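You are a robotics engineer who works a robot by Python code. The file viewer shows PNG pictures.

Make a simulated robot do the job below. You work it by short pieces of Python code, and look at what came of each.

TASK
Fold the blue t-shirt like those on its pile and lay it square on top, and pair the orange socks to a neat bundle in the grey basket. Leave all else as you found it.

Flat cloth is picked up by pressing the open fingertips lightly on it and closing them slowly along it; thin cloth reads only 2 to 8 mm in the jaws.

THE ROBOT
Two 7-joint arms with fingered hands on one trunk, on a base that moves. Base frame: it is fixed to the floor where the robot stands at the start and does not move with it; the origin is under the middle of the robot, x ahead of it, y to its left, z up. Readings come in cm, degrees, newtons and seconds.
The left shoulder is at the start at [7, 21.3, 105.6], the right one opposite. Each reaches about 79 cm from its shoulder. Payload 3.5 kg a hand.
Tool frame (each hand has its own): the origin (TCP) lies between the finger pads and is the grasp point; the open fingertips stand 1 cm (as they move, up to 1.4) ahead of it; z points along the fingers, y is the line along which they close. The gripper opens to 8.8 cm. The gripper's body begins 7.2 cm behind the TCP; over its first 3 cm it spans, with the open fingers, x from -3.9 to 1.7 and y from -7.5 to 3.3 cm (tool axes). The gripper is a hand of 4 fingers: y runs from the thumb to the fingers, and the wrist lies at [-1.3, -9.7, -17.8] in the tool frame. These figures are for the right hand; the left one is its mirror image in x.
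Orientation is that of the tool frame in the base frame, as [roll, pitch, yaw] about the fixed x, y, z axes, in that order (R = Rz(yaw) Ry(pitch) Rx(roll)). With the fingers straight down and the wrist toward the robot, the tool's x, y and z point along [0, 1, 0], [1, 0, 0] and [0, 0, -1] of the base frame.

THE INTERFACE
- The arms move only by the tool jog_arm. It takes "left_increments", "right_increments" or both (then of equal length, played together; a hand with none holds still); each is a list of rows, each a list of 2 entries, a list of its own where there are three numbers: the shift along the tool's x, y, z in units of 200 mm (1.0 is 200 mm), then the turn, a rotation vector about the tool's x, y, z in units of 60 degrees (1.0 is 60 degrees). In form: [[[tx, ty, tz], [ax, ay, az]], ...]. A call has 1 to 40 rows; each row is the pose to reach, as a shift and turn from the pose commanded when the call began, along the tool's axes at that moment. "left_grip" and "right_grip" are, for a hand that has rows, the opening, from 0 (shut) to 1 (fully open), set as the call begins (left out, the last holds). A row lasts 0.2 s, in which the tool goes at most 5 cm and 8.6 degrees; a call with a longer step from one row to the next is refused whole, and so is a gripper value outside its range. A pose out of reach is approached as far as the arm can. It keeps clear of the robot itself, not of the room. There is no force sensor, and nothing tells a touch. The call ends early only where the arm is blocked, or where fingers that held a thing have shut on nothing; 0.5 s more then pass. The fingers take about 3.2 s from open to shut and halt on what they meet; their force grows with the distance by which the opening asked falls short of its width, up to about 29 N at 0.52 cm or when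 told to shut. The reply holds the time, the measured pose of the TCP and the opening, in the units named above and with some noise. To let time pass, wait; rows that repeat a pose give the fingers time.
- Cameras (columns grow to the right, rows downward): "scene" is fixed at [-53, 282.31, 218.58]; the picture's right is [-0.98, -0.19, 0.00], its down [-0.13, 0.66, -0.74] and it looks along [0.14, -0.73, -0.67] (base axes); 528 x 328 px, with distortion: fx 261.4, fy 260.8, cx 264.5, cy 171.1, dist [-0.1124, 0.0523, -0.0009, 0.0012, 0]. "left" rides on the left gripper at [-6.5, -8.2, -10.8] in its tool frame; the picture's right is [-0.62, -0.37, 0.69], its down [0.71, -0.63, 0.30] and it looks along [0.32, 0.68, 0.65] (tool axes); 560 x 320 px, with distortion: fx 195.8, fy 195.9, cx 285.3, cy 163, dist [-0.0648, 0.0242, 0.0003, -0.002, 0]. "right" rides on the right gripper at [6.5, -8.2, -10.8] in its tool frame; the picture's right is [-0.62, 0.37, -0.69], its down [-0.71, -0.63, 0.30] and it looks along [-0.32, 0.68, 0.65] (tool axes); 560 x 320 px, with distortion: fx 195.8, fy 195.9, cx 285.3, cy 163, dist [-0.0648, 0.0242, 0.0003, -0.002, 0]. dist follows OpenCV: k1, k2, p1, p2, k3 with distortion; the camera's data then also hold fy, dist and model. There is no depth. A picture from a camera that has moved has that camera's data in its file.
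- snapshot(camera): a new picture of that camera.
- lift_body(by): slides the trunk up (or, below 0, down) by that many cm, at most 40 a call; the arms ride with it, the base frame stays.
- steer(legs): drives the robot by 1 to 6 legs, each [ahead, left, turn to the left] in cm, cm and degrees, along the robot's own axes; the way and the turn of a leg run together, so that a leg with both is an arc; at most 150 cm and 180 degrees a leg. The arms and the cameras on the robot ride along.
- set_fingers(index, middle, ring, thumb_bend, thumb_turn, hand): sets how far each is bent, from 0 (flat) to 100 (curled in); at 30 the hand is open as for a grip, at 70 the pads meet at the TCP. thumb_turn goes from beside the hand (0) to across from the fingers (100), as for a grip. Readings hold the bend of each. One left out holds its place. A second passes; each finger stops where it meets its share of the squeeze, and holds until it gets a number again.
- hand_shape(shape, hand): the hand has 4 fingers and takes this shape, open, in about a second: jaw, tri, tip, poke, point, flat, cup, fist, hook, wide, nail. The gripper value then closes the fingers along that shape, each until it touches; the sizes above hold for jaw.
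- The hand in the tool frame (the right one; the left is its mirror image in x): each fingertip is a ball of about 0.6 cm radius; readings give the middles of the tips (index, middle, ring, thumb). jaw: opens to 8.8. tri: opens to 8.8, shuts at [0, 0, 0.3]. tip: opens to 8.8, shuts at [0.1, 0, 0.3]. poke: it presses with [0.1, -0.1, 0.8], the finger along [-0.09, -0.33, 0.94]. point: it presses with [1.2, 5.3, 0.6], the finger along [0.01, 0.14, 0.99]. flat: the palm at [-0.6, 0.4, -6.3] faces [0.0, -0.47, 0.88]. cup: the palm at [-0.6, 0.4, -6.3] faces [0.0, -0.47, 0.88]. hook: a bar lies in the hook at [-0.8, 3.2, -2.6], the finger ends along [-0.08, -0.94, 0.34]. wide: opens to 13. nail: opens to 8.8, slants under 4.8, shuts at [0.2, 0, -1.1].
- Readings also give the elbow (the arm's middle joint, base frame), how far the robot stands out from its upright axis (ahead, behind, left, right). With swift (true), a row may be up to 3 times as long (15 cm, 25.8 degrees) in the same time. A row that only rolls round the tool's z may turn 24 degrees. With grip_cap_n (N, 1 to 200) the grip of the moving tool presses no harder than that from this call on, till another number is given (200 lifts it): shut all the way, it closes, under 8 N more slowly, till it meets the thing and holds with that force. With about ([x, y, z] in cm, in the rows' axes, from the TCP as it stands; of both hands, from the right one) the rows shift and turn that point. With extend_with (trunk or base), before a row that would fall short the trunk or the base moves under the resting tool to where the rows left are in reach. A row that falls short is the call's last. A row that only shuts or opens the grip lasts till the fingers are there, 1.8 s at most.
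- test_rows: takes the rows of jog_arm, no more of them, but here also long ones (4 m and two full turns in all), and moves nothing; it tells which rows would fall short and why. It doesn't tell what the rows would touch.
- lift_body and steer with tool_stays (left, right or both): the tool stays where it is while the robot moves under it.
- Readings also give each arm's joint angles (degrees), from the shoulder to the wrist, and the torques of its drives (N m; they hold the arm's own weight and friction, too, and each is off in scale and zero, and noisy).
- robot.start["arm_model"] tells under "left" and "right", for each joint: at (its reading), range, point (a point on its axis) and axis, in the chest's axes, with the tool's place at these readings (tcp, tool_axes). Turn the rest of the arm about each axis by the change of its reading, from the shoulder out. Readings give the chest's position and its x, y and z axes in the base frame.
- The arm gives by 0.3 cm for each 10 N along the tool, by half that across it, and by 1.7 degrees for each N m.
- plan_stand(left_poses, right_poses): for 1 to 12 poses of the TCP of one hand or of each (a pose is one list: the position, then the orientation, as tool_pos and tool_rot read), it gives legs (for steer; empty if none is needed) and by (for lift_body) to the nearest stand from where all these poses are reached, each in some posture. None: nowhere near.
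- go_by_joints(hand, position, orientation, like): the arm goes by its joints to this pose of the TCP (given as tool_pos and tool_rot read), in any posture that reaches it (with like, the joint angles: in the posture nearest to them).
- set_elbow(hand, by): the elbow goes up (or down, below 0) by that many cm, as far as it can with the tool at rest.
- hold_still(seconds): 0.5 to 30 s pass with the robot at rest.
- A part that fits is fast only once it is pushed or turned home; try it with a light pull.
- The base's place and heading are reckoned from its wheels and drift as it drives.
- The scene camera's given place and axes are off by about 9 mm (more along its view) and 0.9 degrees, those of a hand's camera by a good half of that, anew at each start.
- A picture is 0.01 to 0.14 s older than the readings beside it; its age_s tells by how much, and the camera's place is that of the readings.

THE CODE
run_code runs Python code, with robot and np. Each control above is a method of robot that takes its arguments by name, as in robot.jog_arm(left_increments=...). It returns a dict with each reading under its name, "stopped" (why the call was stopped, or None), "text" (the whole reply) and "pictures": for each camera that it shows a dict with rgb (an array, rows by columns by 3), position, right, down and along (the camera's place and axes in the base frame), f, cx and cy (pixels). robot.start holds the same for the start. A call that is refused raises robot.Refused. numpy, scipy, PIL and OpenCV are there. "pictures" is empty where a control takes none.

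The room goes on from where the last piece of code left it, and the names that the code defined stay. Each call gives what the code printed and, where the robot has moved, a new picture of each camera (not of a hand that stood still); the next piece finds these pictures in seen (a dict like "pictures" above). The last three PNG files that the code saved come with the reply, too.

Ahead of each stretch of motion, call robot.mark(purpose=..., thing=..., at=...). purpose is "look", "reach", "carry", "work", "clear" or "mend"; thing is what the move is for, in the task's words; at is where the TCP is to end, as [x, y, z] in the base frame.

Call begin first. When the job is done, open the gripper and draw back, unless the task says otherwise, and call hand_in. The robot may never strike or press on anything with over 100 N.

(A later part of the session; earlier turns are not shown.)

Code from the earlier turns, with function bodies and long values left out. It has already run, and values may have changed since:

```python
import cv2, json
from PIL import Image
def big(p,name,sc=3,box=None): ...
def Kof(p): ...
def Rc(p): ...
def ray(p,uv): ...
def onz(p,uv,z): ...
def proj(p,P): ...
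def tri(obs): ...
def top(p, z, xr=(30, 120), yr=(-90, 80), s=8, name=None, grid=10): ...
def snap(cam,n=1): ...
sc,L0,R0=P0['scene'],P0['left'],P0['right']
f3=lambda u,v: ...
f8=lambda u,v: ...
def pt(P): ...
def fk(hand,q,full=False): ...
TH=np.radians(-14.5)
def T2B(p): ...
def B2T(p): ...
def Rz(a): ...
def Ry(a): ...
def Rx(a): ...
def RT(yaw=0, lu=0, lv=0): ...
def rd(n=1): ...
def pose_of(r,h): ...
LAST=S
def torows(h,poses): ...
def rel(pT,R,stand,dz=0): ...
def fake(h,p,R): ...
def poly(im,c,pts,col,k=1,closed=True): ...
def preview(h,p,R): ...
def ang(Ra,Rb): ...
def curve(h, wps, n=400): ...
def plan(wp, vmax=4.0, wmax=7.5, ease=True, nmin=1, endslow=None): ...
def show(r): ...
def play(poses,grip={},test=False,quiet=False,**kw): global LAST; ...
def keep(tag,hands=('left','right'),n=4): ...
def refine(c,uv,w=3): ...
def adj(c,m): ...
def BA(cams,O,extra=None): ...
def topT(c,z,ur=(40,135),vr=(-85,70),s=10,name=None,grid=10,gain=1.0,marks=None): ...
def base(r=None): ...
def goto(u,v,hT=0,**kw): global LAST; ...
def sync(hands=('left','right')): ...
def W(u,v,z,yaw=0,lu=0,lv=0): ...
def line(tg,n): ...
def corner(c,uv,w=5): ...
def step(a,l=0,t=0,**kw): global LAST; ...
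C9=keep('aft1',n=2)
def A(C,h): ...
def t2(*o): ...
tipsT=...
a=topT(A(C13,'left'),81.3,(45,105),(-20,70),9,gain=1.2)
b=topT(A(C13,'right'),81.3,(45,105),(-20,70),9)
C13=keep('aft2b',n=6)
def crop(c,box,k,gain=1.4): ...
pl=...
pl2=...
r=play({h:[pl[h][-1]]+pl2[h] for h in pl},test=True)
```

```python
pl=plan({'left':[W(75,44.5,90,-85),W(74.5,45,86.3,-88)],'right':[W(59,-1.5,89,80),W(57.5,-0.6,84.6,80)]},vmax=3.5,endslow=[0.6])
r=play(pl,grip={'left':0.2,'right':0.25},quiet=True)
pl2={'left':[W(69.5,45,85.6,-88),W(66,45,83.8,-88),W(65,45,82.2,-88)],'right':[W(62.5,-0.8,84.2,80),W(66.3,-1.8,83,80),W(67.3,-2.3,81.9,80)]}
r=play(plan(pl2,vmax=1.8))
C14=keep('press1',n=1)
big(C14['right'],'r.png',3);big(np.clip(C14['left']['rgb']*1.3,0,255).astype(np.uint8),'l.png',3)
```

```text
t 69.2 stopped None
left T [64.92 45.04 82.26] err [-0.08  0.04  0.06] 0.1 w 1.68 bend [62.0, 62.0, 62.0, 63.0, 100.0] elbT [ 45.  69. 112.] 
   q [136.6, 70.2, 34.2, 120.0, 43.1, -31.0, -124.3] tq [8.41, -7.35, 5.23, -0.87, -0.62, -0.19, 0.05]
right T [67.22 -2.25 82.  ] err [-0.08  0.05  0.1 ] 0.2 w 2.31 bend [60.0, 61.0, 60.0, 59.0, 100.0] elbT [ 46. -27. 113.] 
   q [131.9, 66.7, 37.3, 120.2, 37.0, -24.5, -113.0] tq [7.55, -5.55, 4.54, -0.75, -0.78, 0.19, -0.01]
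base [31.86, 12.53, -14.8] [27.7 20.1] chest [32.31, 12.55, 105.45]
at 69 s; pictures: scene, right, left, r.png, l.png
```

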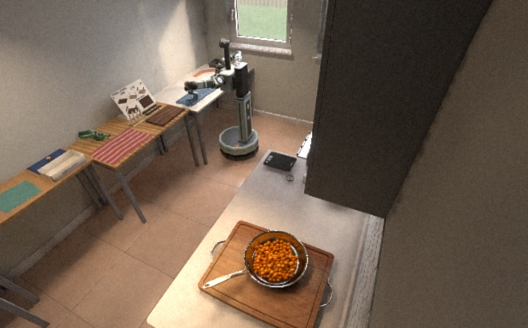

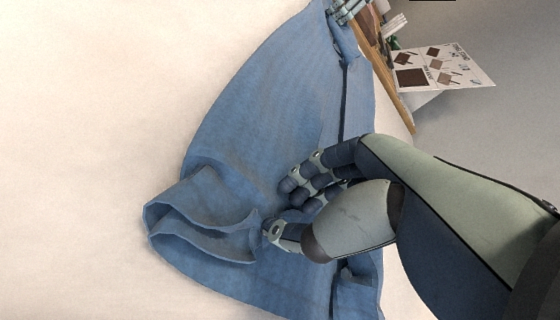

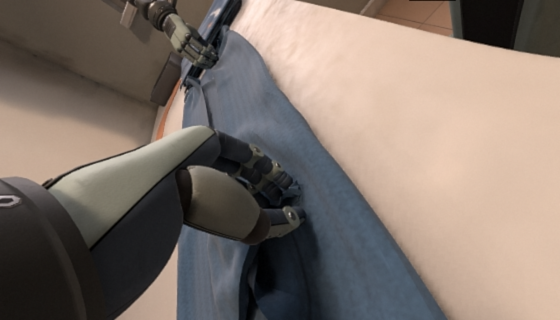

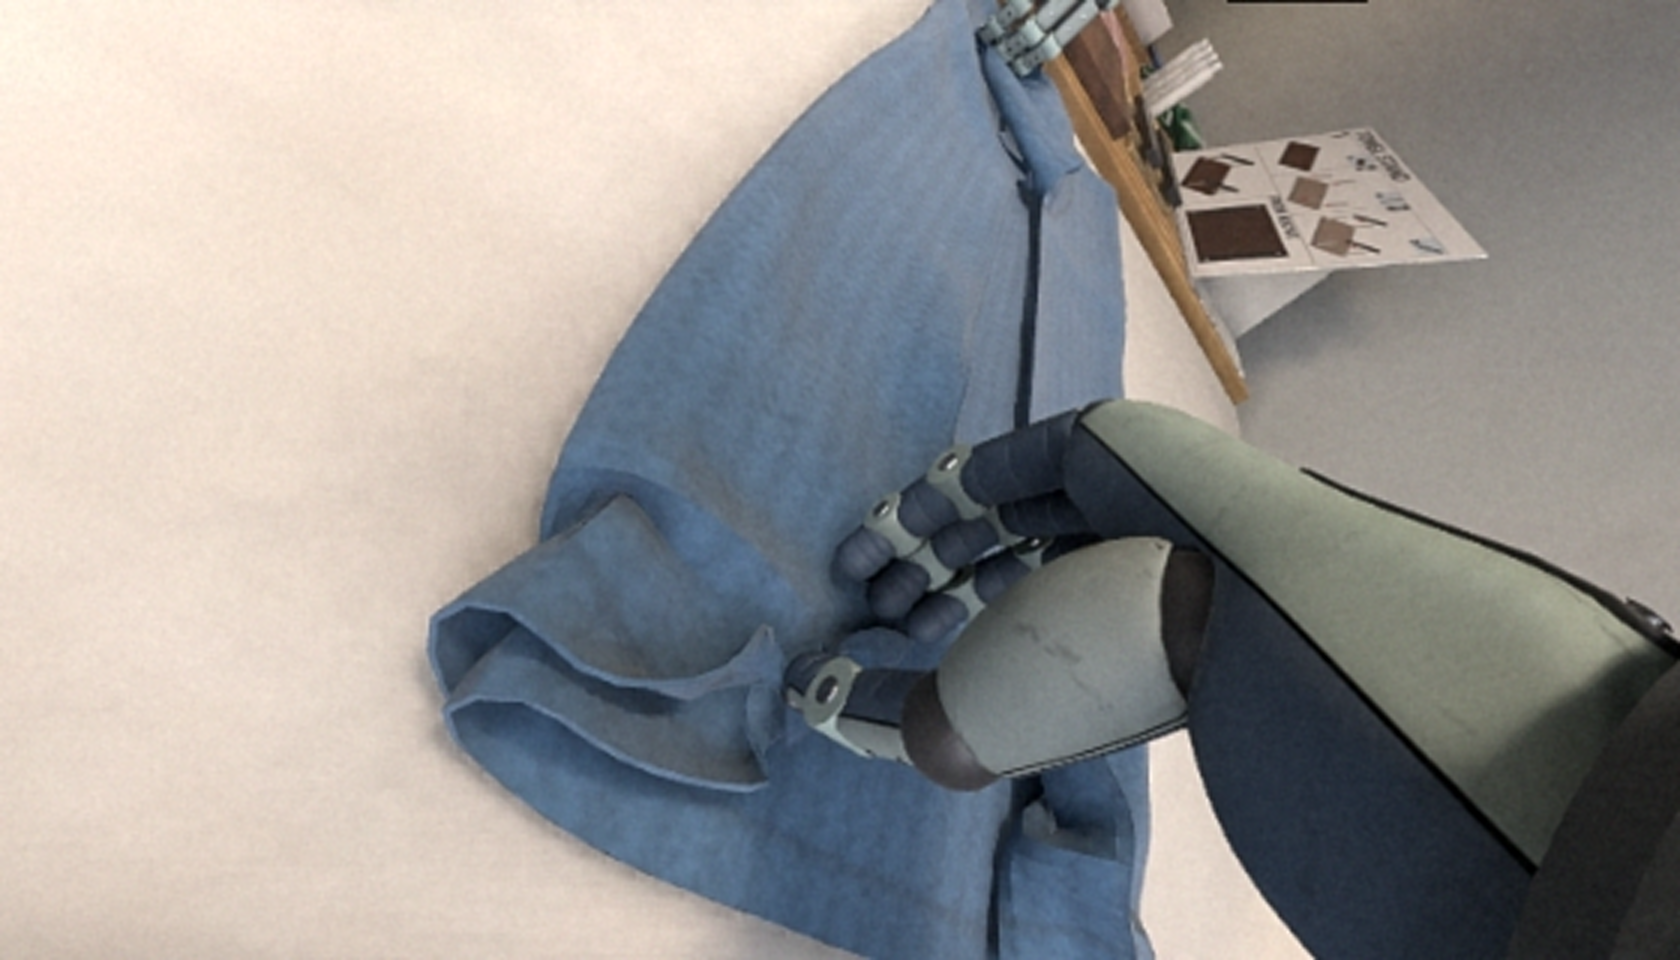

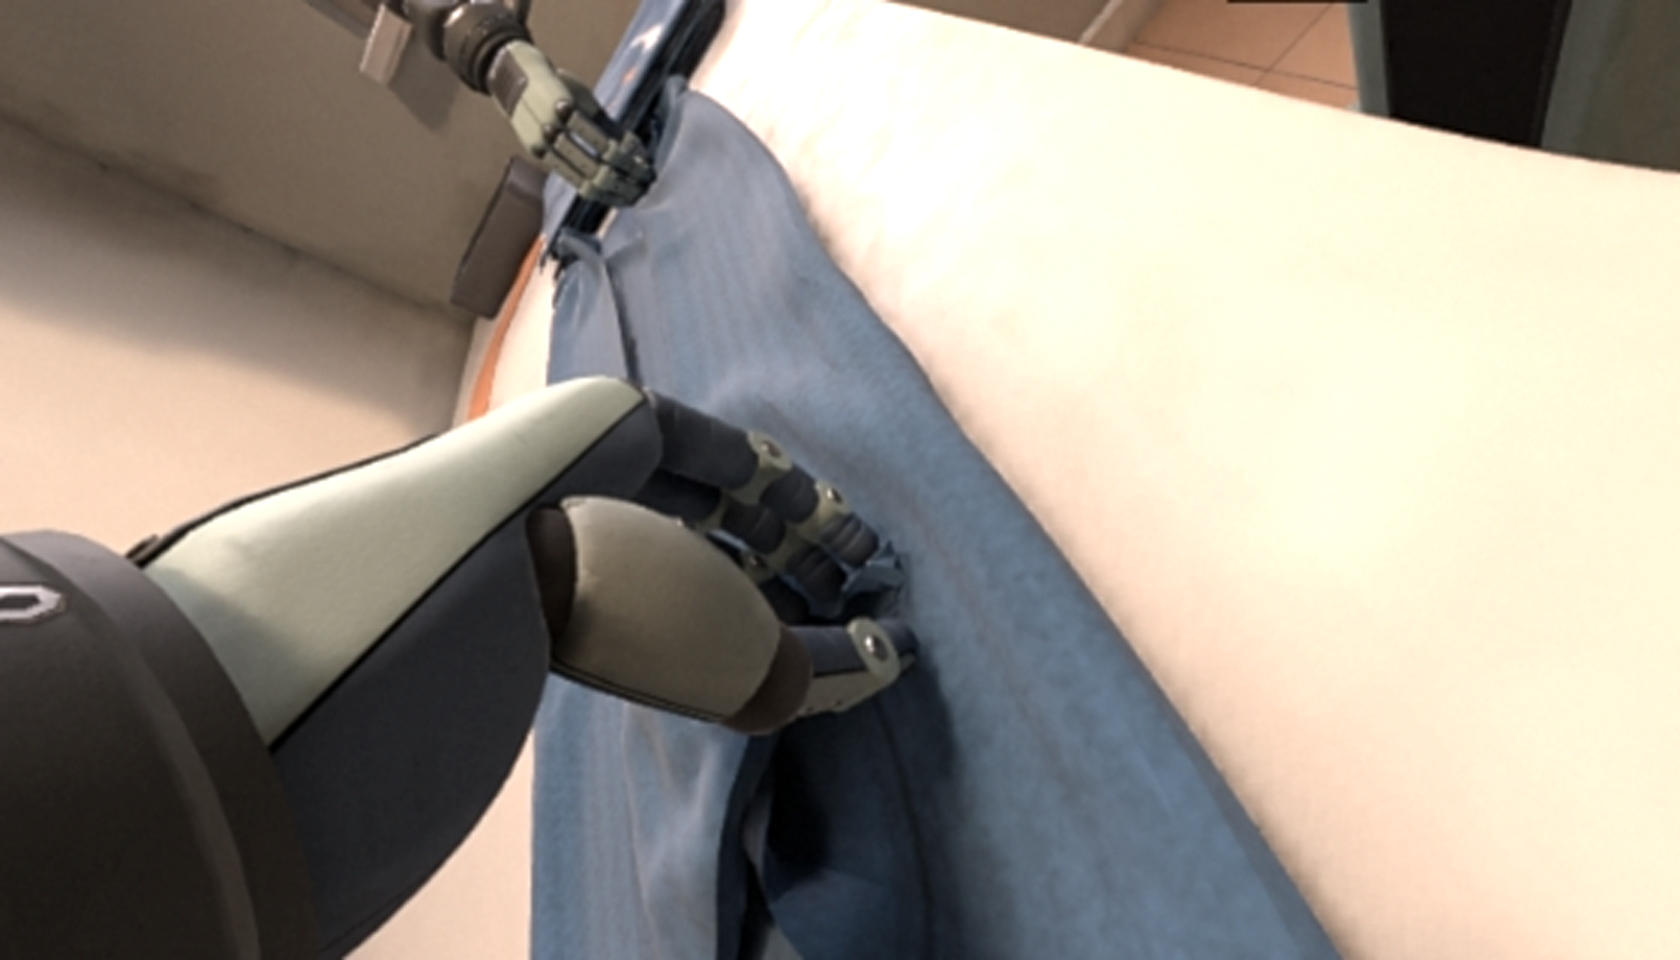

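```python
def emu(pose,stand,dz=0):
    p,R=pose;b,hd=base();sb=np.r_[T2B(stand[:2]),0];hs=np.degrees(TH)+stand[2]
    Q=Rz(hd-hs);return (Q@(p-sb-[0,0,dz])+np.r_[b,0],Q@R)
def tst(L,R_,stands,dz=0):
    d={}
    if L: d['left']=[emu(p,s,dz) for p,s in zip(L,stands)]
    if R_: d['right']=[emu(p,s,dz) for p,s in zip(R_,stands)]
    return play(d,test=True)
print('wood table corner'); t2((A(C13,'right'),(897,38)),(A(C9,'right'),(880,17)));t2((A(C13,'right'),(937,48)),(A(C9,'right'),(915,42)))
for su,sv,dz in ((24,8,0),(24,8,8),(26,10,8)):
    s1=(su,sv,0);s2=(su,sv+28,0)
    L=[W(74,30,94,-60),W(83,0,90,-10),W(83,-5,81.5,0),W(83,-2,92,0,0,8),W(83,12,106,0,0,20),W(83,50,98,0,0,32),W(83,57,85,0,0,42)]
    R_=[W(64,-2,92,50),W(61,-4,90,10),W(61,-4,81.5,0),W(61,-1,92,0,0,8),W(61,12,106,0,0,20),W(61,50,98,0,0,32),W(61,57,85,0,0,42)]
    tst(L,R_,[s1]*5+[s2]*2,dz)
```

```text
wood table corner
[58.  64.7 82.6] [array([ 1.8, -1.7]), array([-1.8,  1.9])]
[61.5 71.  83. ] [array([-0.2,  0.3]), array([ 0.3, -0.4])]
7 rows: right hand would fall short: row 2, 3, 4, 6, 7 (row 2: joint 4 at its end (1 is at the shoulder); short by 2.1 cm and 19.0 degrees; no clear posture reaches the last pose from here; it does with the base -21.2 cm ahead and 21.2 to the left; with extend_with the robot looks for a place from which the rows are in reach)
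7 rows: right hand would fall short: row 2, 3, 6, 7 (row 2: joint 4 at its end (1 is at the shoulder); short by 1.9 cm and 17.0 degrees; no clear posture reaches the last pose from here; it does with the base -14.1 cm ahead and 14.1 to the left; with extend_with the robot looks for a place from which the rows are in reach)
7 rows: right hand would fall short: row 2, 3, 4, 5, 6, 7 (row 2: joint 4 at its end (1 is at the shoulder); short by 3.2 cm and 31.0 degrees; no clear posture reaches the last pose from here; it does with the base -21.2 cm ahead and 21.2 to the left; with extend_with the robot looks for a place from which the rows are in reach)
at 69 s; pictures: scene
```

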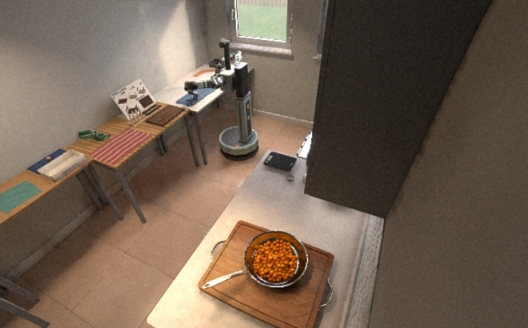

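```python
print(robot.test_rows(left_increments=[[[0,0,0],[0,0,0]]])['text'])
for su,sv,dz,tr in ((24,8,0,28),(24,8,8,28),(25,9,10,30),(22,6,10,32)):
    s1=(su,sv,0);s2=(su,sv+tr,0)
    L=[W(74,30,94,-60),W(83,0,90,-15),W(83,-5,81.5,-10),W(83,-2,92,-10,0,8),W(83,12,106,-10,0,20),W(83,50,98,-5,0,32),W(83,57,85,0,0,42)]
    R_=[W(64,-2,92,80),W(61.5,-4,90,85),W(61.5,-4,81.5,85),W(61.5,-1,92,85,0,8),W(61.5,12,106,85,0,20),W(61.5,50,98,85,0,35),W(61.5,57,85,85,0,50)]
    tst(L,R_,[s1]*5+[s2]*2,dz)
```

```text
every row is in reach
left fingertips at the last pose, as now bent (base frame): [[73.4, 26.0, 81.9], [74.8, 25.7, 81.8], [76.1, 25.4, 82.2], [74.5, 28.8, 81.9]]
7 rows: right hand would fall short: row 6, 7 (row 6: the arm would meet the robot's body; short by 3.5 cm and 4.0 degrees; no clear posture reaches the last pose from here; it does with the base 0.0 cm ahead and 20.0 to the left; with extend_with the robot looks for a place from which the rows are in reach)
7 rows: right hand would fall short: row 6, 7 (row 6: the arm would meet the robot's body; short by 3.2 cm and 4.0 degrees; no clear posture reaches the last pose from here; it does with the base 0.0 cm ahead and 20.0 to the left; with extend_with the robot looks for a place from which the rows are in reach)
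7 rows: right hand would fall short: row 7 (row 7: the arm would meet the robot's body; short by 13.4 cm and 14.0 degrees; no clear posture reaches the last pose from here; it does with the base 0.0 cm ahead and 20.0 to the left; it does with the tool turned by [28.0, -9.0, 2.0] degrees about the base axes; with extend_with the robot looks for a place from which the rows are in reach)
7 rows: right hand would fall short: row 7 (row 7: the arm would meet the robot's body; short by 14.8 cm and 15.0 degrees; no clear posture reaches the last pose from here; it does with the base 0.0 cm ahead and 20.0 to the left; with extend_with the robot looks for a place from which the rows are in reach)
at 69 s; pictures: scene
```

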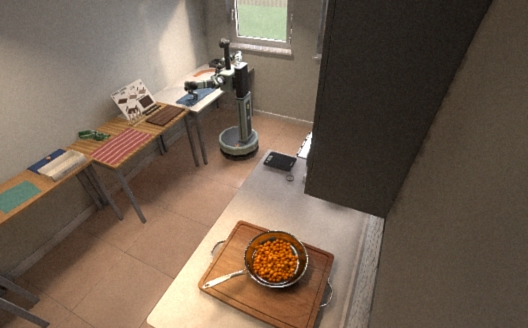

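```python
for uv in ((605,1075),(540,1090)): print('foot',B2T(onz(sc,f8(*uv),0)).round(0))
print('corner',B2T(onz(sc,f8(540,655),80.7)).round(0))
for su,sv,dz,tr,le in ((22,7,10,42,35),(22,7,10,42,45),(22,7,10,38,30),(20,6,10,44,50)):
    s1=(su,sv,0);s2=(su,sv+tr,0);va=25-tr/2
    L=[W(74,30,94,-60),W(83,0,90,-15),W(83,-5,81.5,-10),W(83,-3,90,-10,0,8),W(83,va,100,-10,0,18),W(83,53,93,-5,0,32),W(83,57,85,0,0,42)]
    R_=[W(64,-2,92,80),W(61.5,-4,90,85),W(61.5,-4,81.5,85),W(61.5,-2,90,85,0,8),W(61.5,va,100,85,0,18),W(61.5,53,93,85,0,le-8),W(61.5,57,85,85,0,le)]
    tst(L,R_,[s1]*5+[s2]*2,dz)
```

```text
foot [57. 63.  0.]
foot [64. 71.  0.]
corner [49. 68. 81.]
7 rows: every row is in reach
7 rows: every row is in reach
7 rows: every row is in reach
7 rows: right hand would fall short: row 7 (row 7: joint 2, 5 at its end (1 is at the shoulder); short by 2.3 cm and 2.0 degrees; no clear posture reaches the last pose from here; it does with the base 7.1 cm ahead and 7.1 to the left; it does with the tool turned by [13.0, 3.0, -7.0] degrees about the base axes; with extend_with the robot looks for a place from which the rows are in reach)
at 69 s; pictures: scene
```

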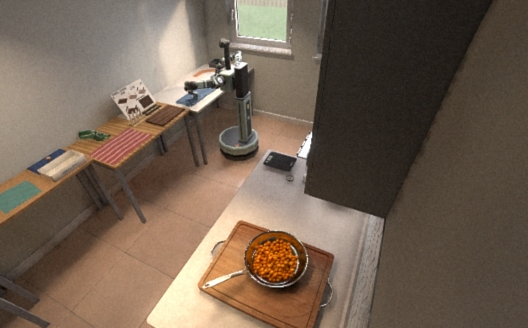

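```python
robot.mark(purpose='reach',thing='blue t-shirt, hem corners',at=T2B([83,-5,85]).tolist())
def lift(by,**kw):
    global LAST
    r=robot.lift_body(by=by,**kw);LAST=r;sync();show(r);return r
r=lift(10)
r=step(-5.5,-12.5,0.3)
C15=keep('standC',n=3)
a=topT(A(C15,'left'),81.3,(45,105),(-20,70),9,gain=1.2);b=topT(A(C15,'right'),81.3,(45,105),(-20,70),9)
Image.fromarray(np.hstack([a,b])).save('s.png')
big(C15['right'],'r.png',3);big(np.clip(C15['left']['rgb']*1.3,0,255).astype(np.uint8),'l.png',3)
```

```text
t 71.2 stopped None
left T [65.09 45.   92.2 ] err [0. 0. 0.] 0.0 w 1.68 bend [62.0, 62.0, 62.0, 63.0, 100.0] elbT [ 45.  69. 122.] 
   q [135.9, 70.1, 34.7, 119.9, 43.1, -30.7, -124.4] tq [8.66, -6.48, 5.77, -0.34, -0.6, -0.22, 0.1]
right T [67.27 -2.31 91.8 ] err [0. 0. 0.] 0.0 w 2.31 bend [60.0, 61.0, 60.0, 59.0, 100.0] elbT [ 46. -28. 122.] 
   q [130.6, 67.2, 38.5, 120.2, 37.5, -24.1, -113.5] tq [9.14, -4.7, 5.08, -0.14, -0.74, -0.21, 0.0]
base [31.86, 12.53, -14.8] [27.7 20.1] chest [32.42, 12.5, 115.57]
t 73.1 stopped None
left T [59.35 32.72 92.22] err [0. 0. 0.] 0.0 w 1.68 bend [62.0, 62.0, 62.0, 63.0, 100.0] elbT [ 39.  56. 122.] 
   q [136.0, 70.2, 34.6, 119.9, 43.2, -30.8, -124.4] tq [7.77, -7.49, 5.42, -0.86, -0.74, -0.23, 0.04]
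right T [ 61.96 -14.61  91.85] err [0. 0. 0.] 0.0 w 2.31 bend [60.0, 61.0, 60.0, 59.0, 100.0] elbT [ 41. -40. 122.] 
   q [130.7, 67.2, 38.5, 120.2, 37.6, -24.1, -113.5] tq [8.21, -5.48, 5.24, -0.58, -0.93, -0.19, -0.01]
base [23.84, 1.35, -14.2] [22.7  7.3] chest [23.91, 1.64, 115.57]
at 73 s; pictures: scene, right, left, s.png, r.png, l.png
```

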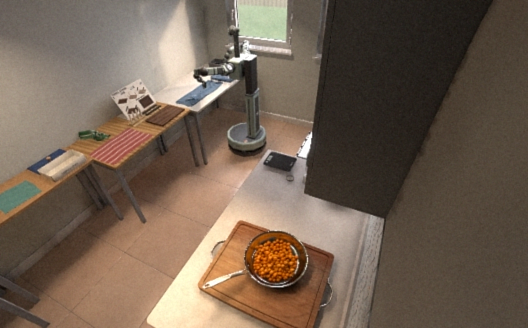

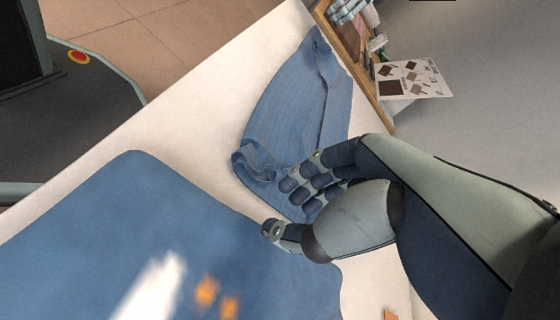

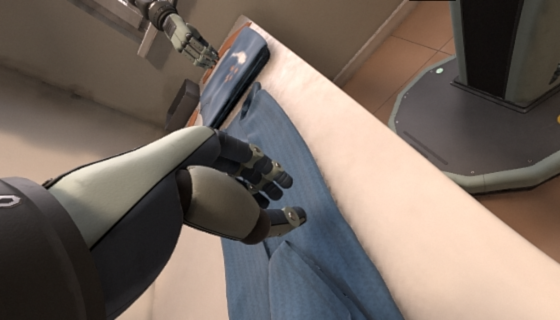

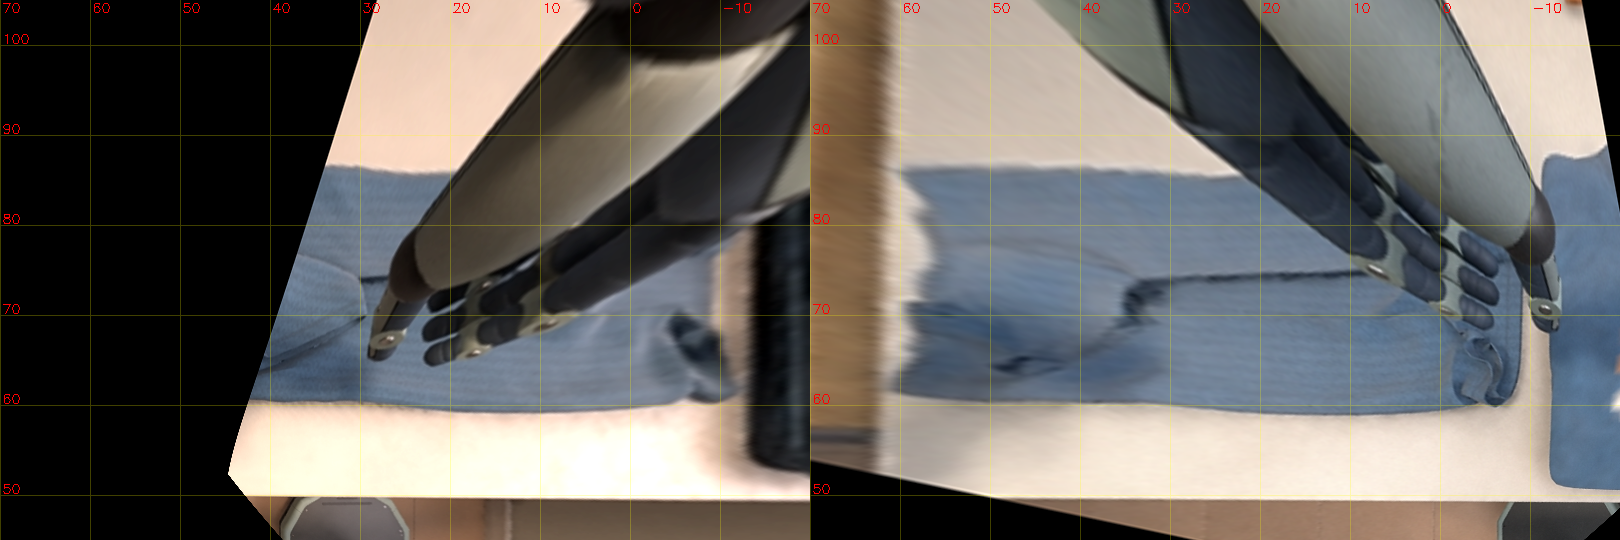

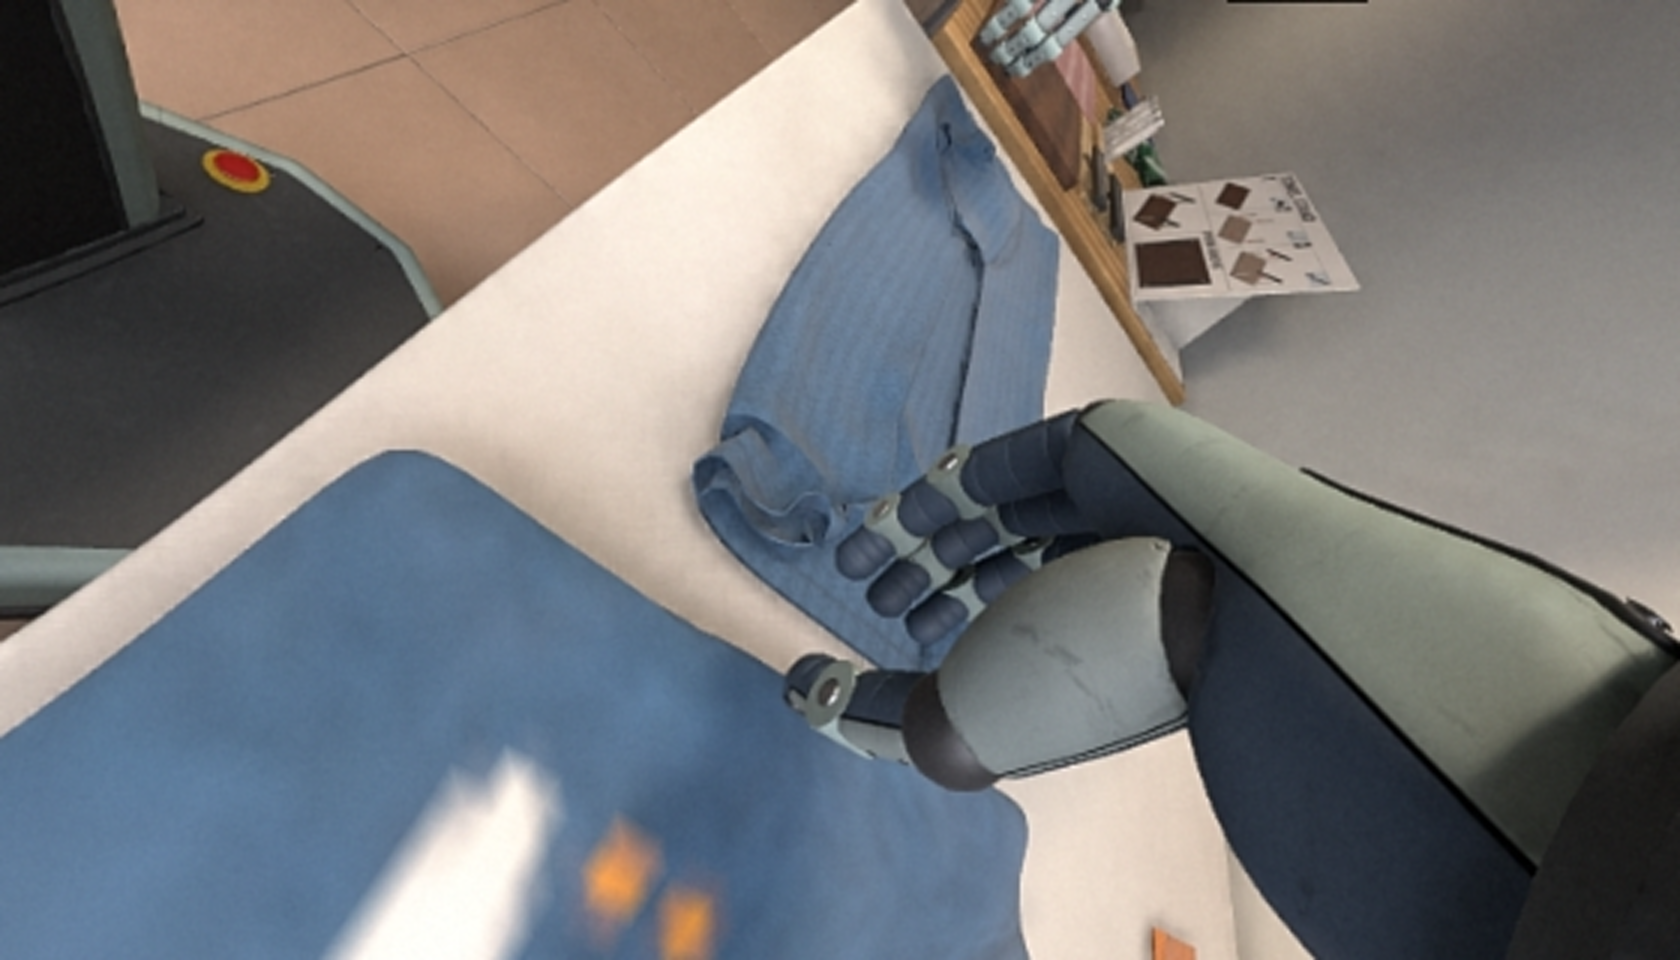

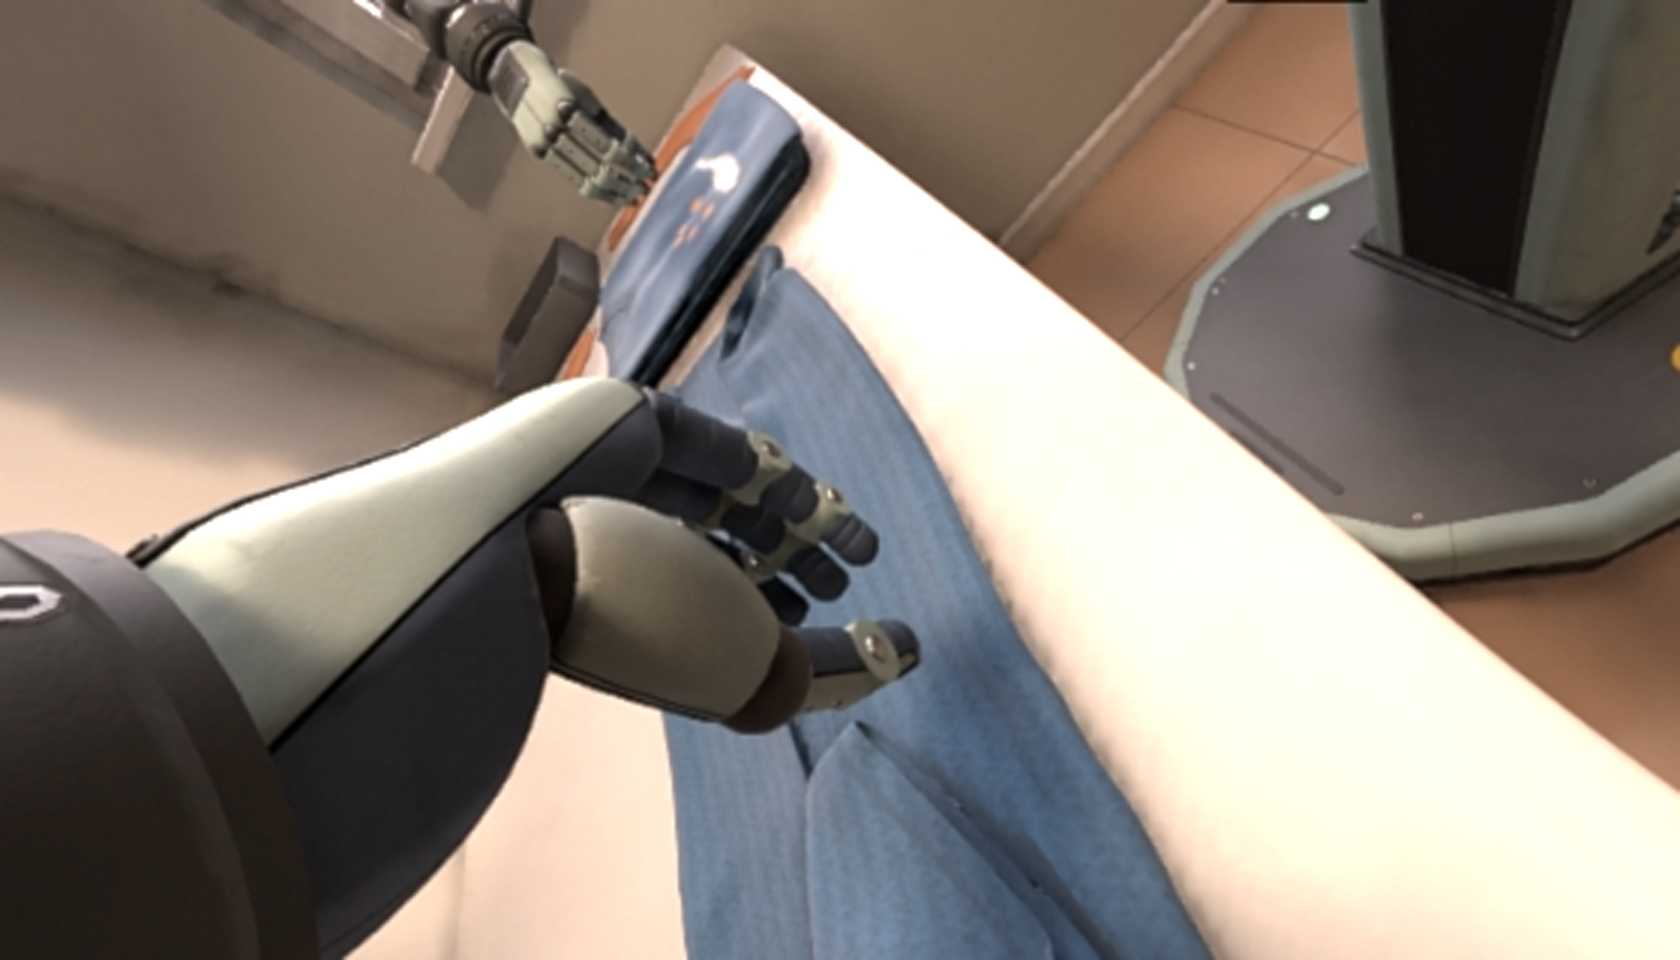

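```python
pl=plan({'left':[W(76,12,93,-45),W(82,-4.5,88.5,-14),W(82.5,-6.3,85.2,-10)],'right':[W(62,-10,91.3,83),W(62.3,-6,88,87),W(62.3,-5.5,85.5,88)]},vmax=4.3)
r=play(pl,test=True)
if 'every row' in r['text']:
    r=play(pl,grip={'left':0.48,'right':0.55})
    C16=keep('hover3',n=3)
    a=topT(A(C16,'left'),81.3,(65,95),(-15,15),25,gain=1.2,marks=tipsT('left'),grid=5);b=topT(A(C16,'right'),81.3,(55,85),(-15,15),25,marks=tipsT('right'),grid=5)
    Image.fromarray(np.hstack([a,b])).save('s.png')
    big(C16['right'],'r.png',3);big(np.clip(C16['left']['rgb']*1.3,0,255).astype(np.uint8),'l.png',3)
```

```text
14 rows: every row is in reach
t 77.0 stopped None
left T [82.5  -6.32 85.16] err [-0.   -0.02 -0.04] 0.2 w 4.08 bend [51.0, 50.0, 51.0, 51.0, 100.0] elbT [ 55.  15. 113.] 
   q [85.1, -22.5, 78.5, 32.7, 54.1, 20.7, -48.0] tq [15.64, -0.81, 3.41, -0.32, -0.63, 0.46, 0.09]
right T [62.35 -5.46 85.54] err [0.05 0.04 0.04] 0.2 w 4.74 bend [48.0, 48.0, 48.0, 50.0, 100.0] elbT [ 50. -34. 122.] 
   q [112.1, 48.2, 43.1, 117.5, 22.5, -13.8, -110.1] tq [11.6, -2.29, 4.68, 0.67, -0.85, -0.01, 0.02]
base [23.84, 1.35, -14.2] [22.7  7.3] chest [24.01, 1.44, 115.63]
at 77 s; pictures: scene, right, left, s.png, r.png, l.png
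```

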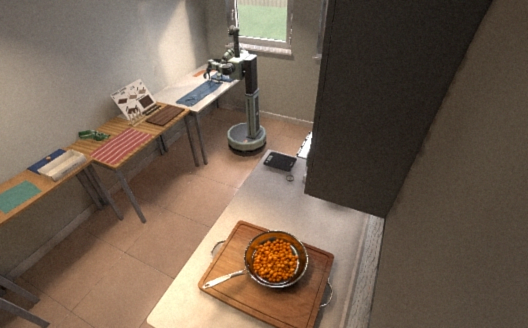

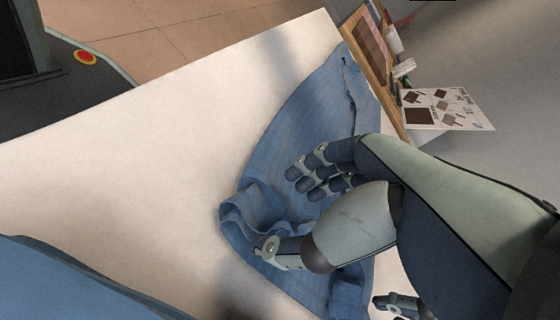

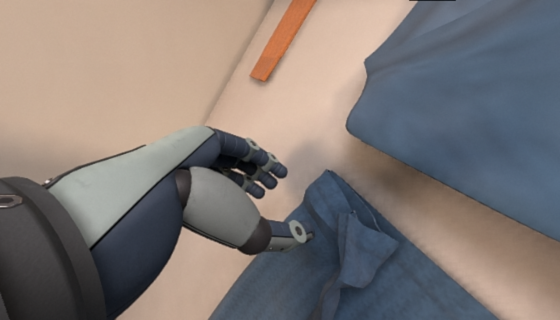

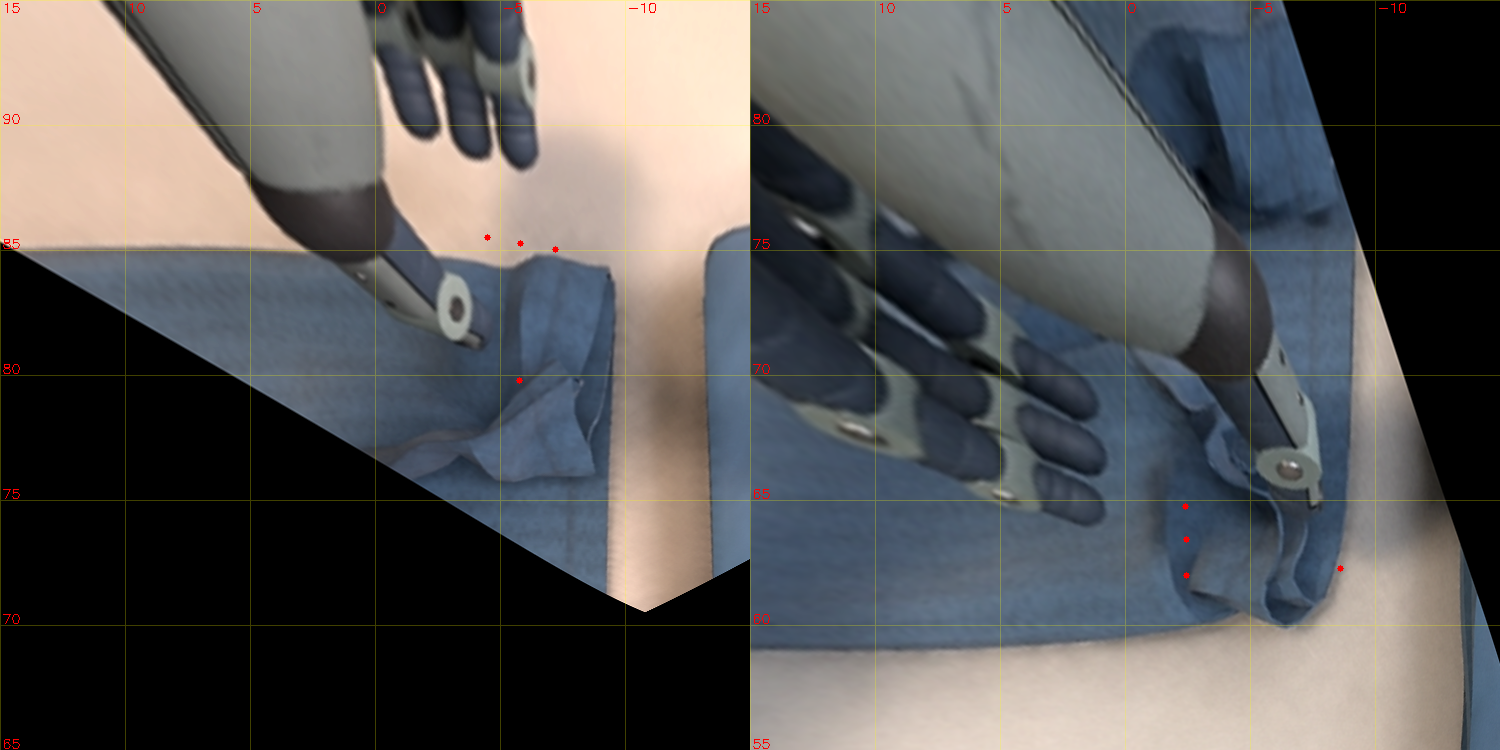

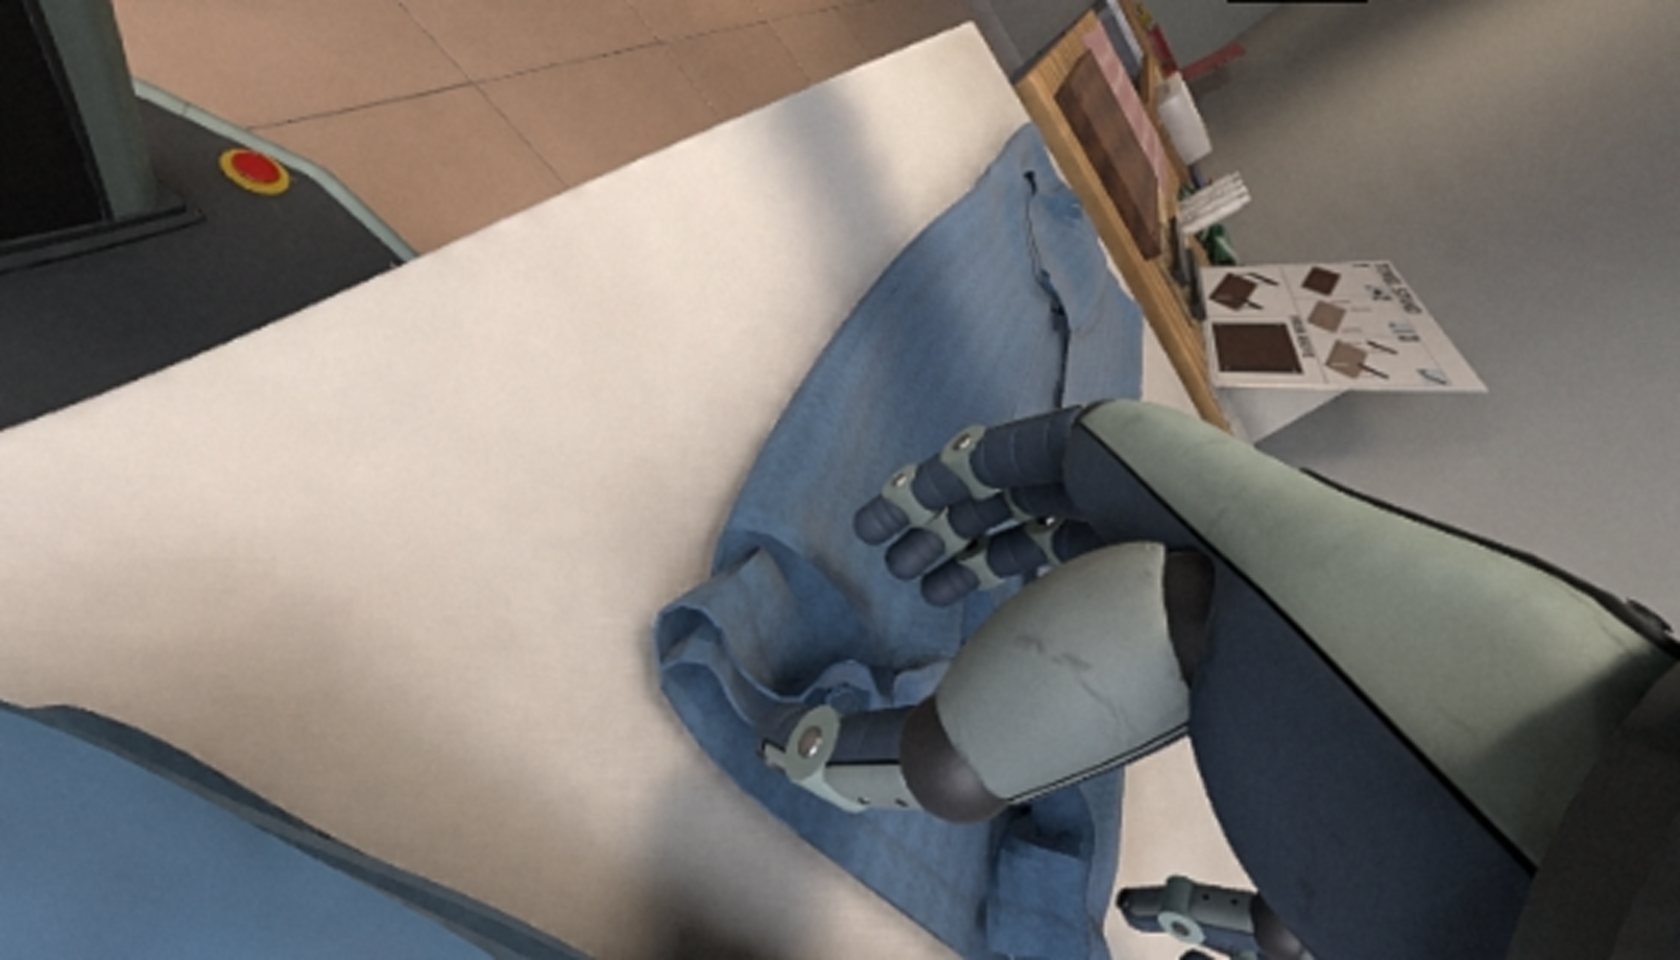

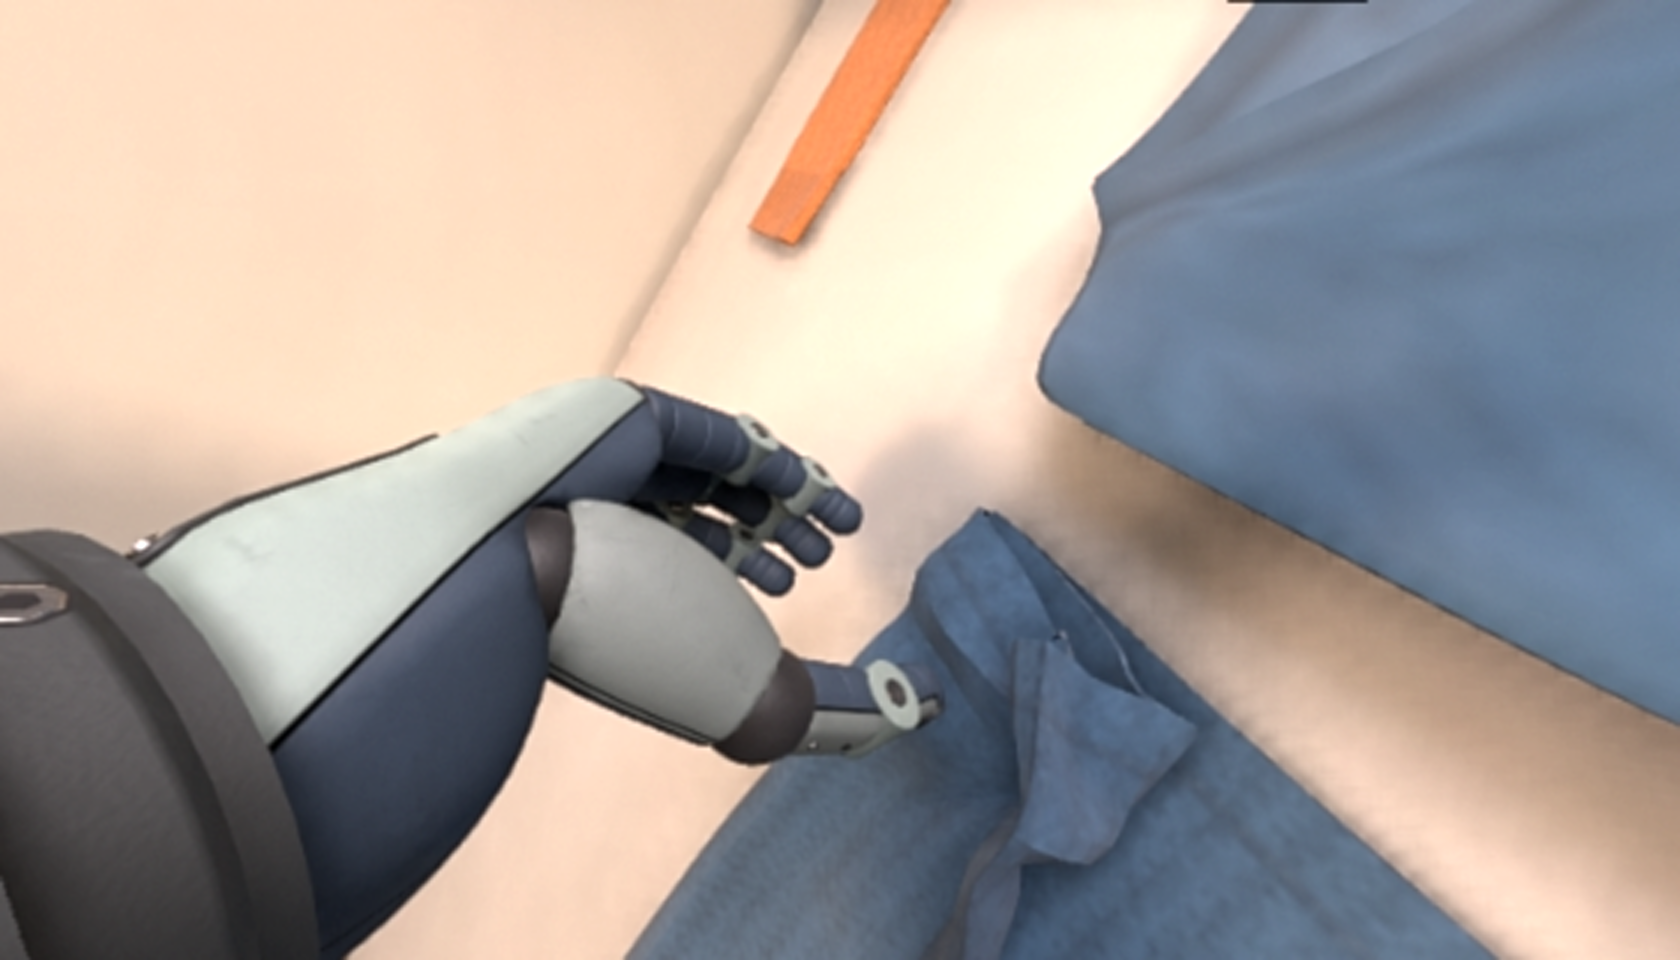

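```python
pl=line({'left':W(82.4,-6.8,81.4,-10),'right':W(62.3,-5.5,81.4,88)},[0.25,0.55,0.8,0.93,1.0])
r=play(pl,test=True)
if 'every row' in r['text']:
    r=play(pl)
```

```text
5 rows: every row is in reach
t 78.5 stopped None
left T [82.38 -6.79 81.57] err [-0.02  0.01  0.17] 0.2 w 4.17 bend [51.0, 50.0, 51.0, 51.0, 100.0] elbT [ 55.  15. 109.] 
   q [74.9, -23.2, 94.3, 25.7, 46.1, 33.9, -68.6] tq [13.18, -3.41, 2.62, 0.95, -0.59, 0.06, 0.02]
right T [62.35 -5.41 81.59] err [0.05 0.09 0.19] 0.3 w 4.71 bend [48.0, 48.0, 48.0, 50.0, 100.0] elbT [ 51. -33. 119.] 
   q [105.4, 46.1, 42.0, 113.7, 18.2, -11.7, -113.6] tq [10.22, -1.31, 3.52, 0.24, -0.62, -0.02, -0.07]
base [23.84, 1.35, -14.2] [22.7  7.3] chest [23.91, 1.48, 115.58]
at 79 s; pictures: scene, right, left
```

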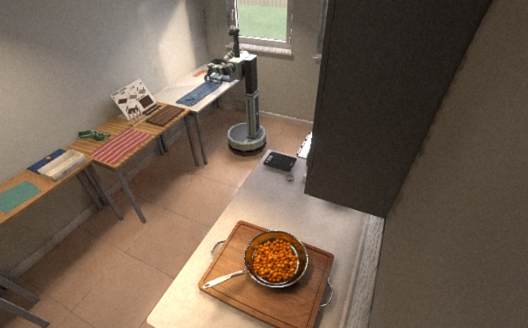

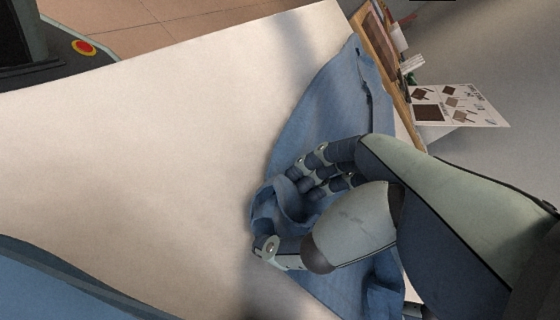

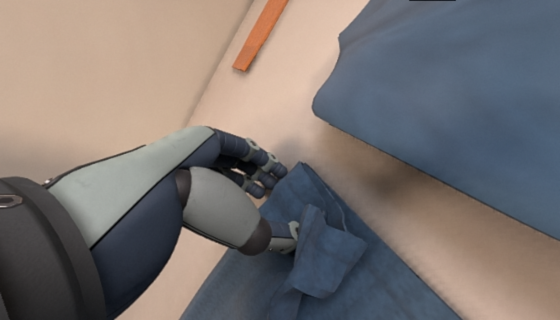

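```python
r=play(line({'left':W(82.2,-6.8,81.35,-10),'right':W(62.3,-5.0,81.35,88)},9),grip={'left':0,'right':0})
print(r['left_fingertips'],r['right_fingertips'])
robot.mark(purpose='work',thing='blue t-shirt, hem',at=T2B([82,57,85]).tolist())
r=play(line({'left':W(82.4,-5.6,87,-10,0,4),'right':W(62.2,-3.8,87,88,0,4)},[0.1,0.3,0.6,0.85,1.0]))
C17=keep('lift3',n=1)
big(C17['right'],'r.png',3);big(np.clip(C17['left']['rgb']*1.3,0,255).astype(np.uint8),'l.png',3)
```

```text
t 83.3 stopped None
left T [82.21 -6.82 81.65] err [ 0.01 -0.02  0.3 ] 0.2 w 0.0 bend [69.0, 71.0, 72.0, 66.0, 100.0] elbT [ 55.  16. 109.] 
   q [74.2, -21.8, 96.5, 28.6, 46.1, 36.7, -69.3] tq [12.77, -2.58, 2.54, 1.42, -0.19, 0.08, 0.03]
right T [62.41 -4.95 81.67] err [0.11 0.05 0.32] 0.4 w 0.0 bend [69.0, 71.0, 72.0, 67.0, 100.0] elbT [ 52. -33. 119.] 
   q [105.4, 45.4, 42.3, 113.8, 18.2, -11.1, -112.8] tq [9.16, -2.33, 2.89, 1.04, -0.31, -0.02, -0.02]
base [23.84, 1.35, -14.2] [22.7  7.3] chest [23.93, 1.47, 115.51]
[[-0.48, 0.28, 0.43], [0.96, 0.11, 0.46], [2.36, -0.12, -0.01], [0.03, -1.23, 0.3]] [[0.6, 0.44, 0.36], [-0.83, 0.26, 0.4], [-2.41, 0.01, 0.01], [-0.08, -1.07, 0.29]]
t 84.9 stopped None
left T [82.34 -5.6  87.01] err [-0.06 -0.    0.01] 0.3 w 0.0 bend [70.0, 71.0, 72.0, 66.0, 100.0] elbT [ 57.  20. 111.] 
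   q [79.0, -12.8, 100.8, 45.1, 55.9, 38.3, -59.4] tq [16.03, -2.33, 4.23, 1.5, -0.86, 0.32, 0.06]
right T [62.23 -3.79 87.05] err [0.03 0.01 0.05] 0.2 w 0.0 bend [69.0, 71.0, 72.0, 67.0, 100.0] elbT [ 52. -32. 124.] 
   q [115.4, 42.8, 44.5, 119.4, 25.4, -11.8, -103.2] tq [10.84, -1.59, 4.05, -0.11, -0.88, -0.16, -0.05]
base [23.84, 1.35, -14.2] [22.7  7.3] chest [24.04, 1.46, 115.48]
at 85 s; pictures: scene, right, left, r.png, l.png
```

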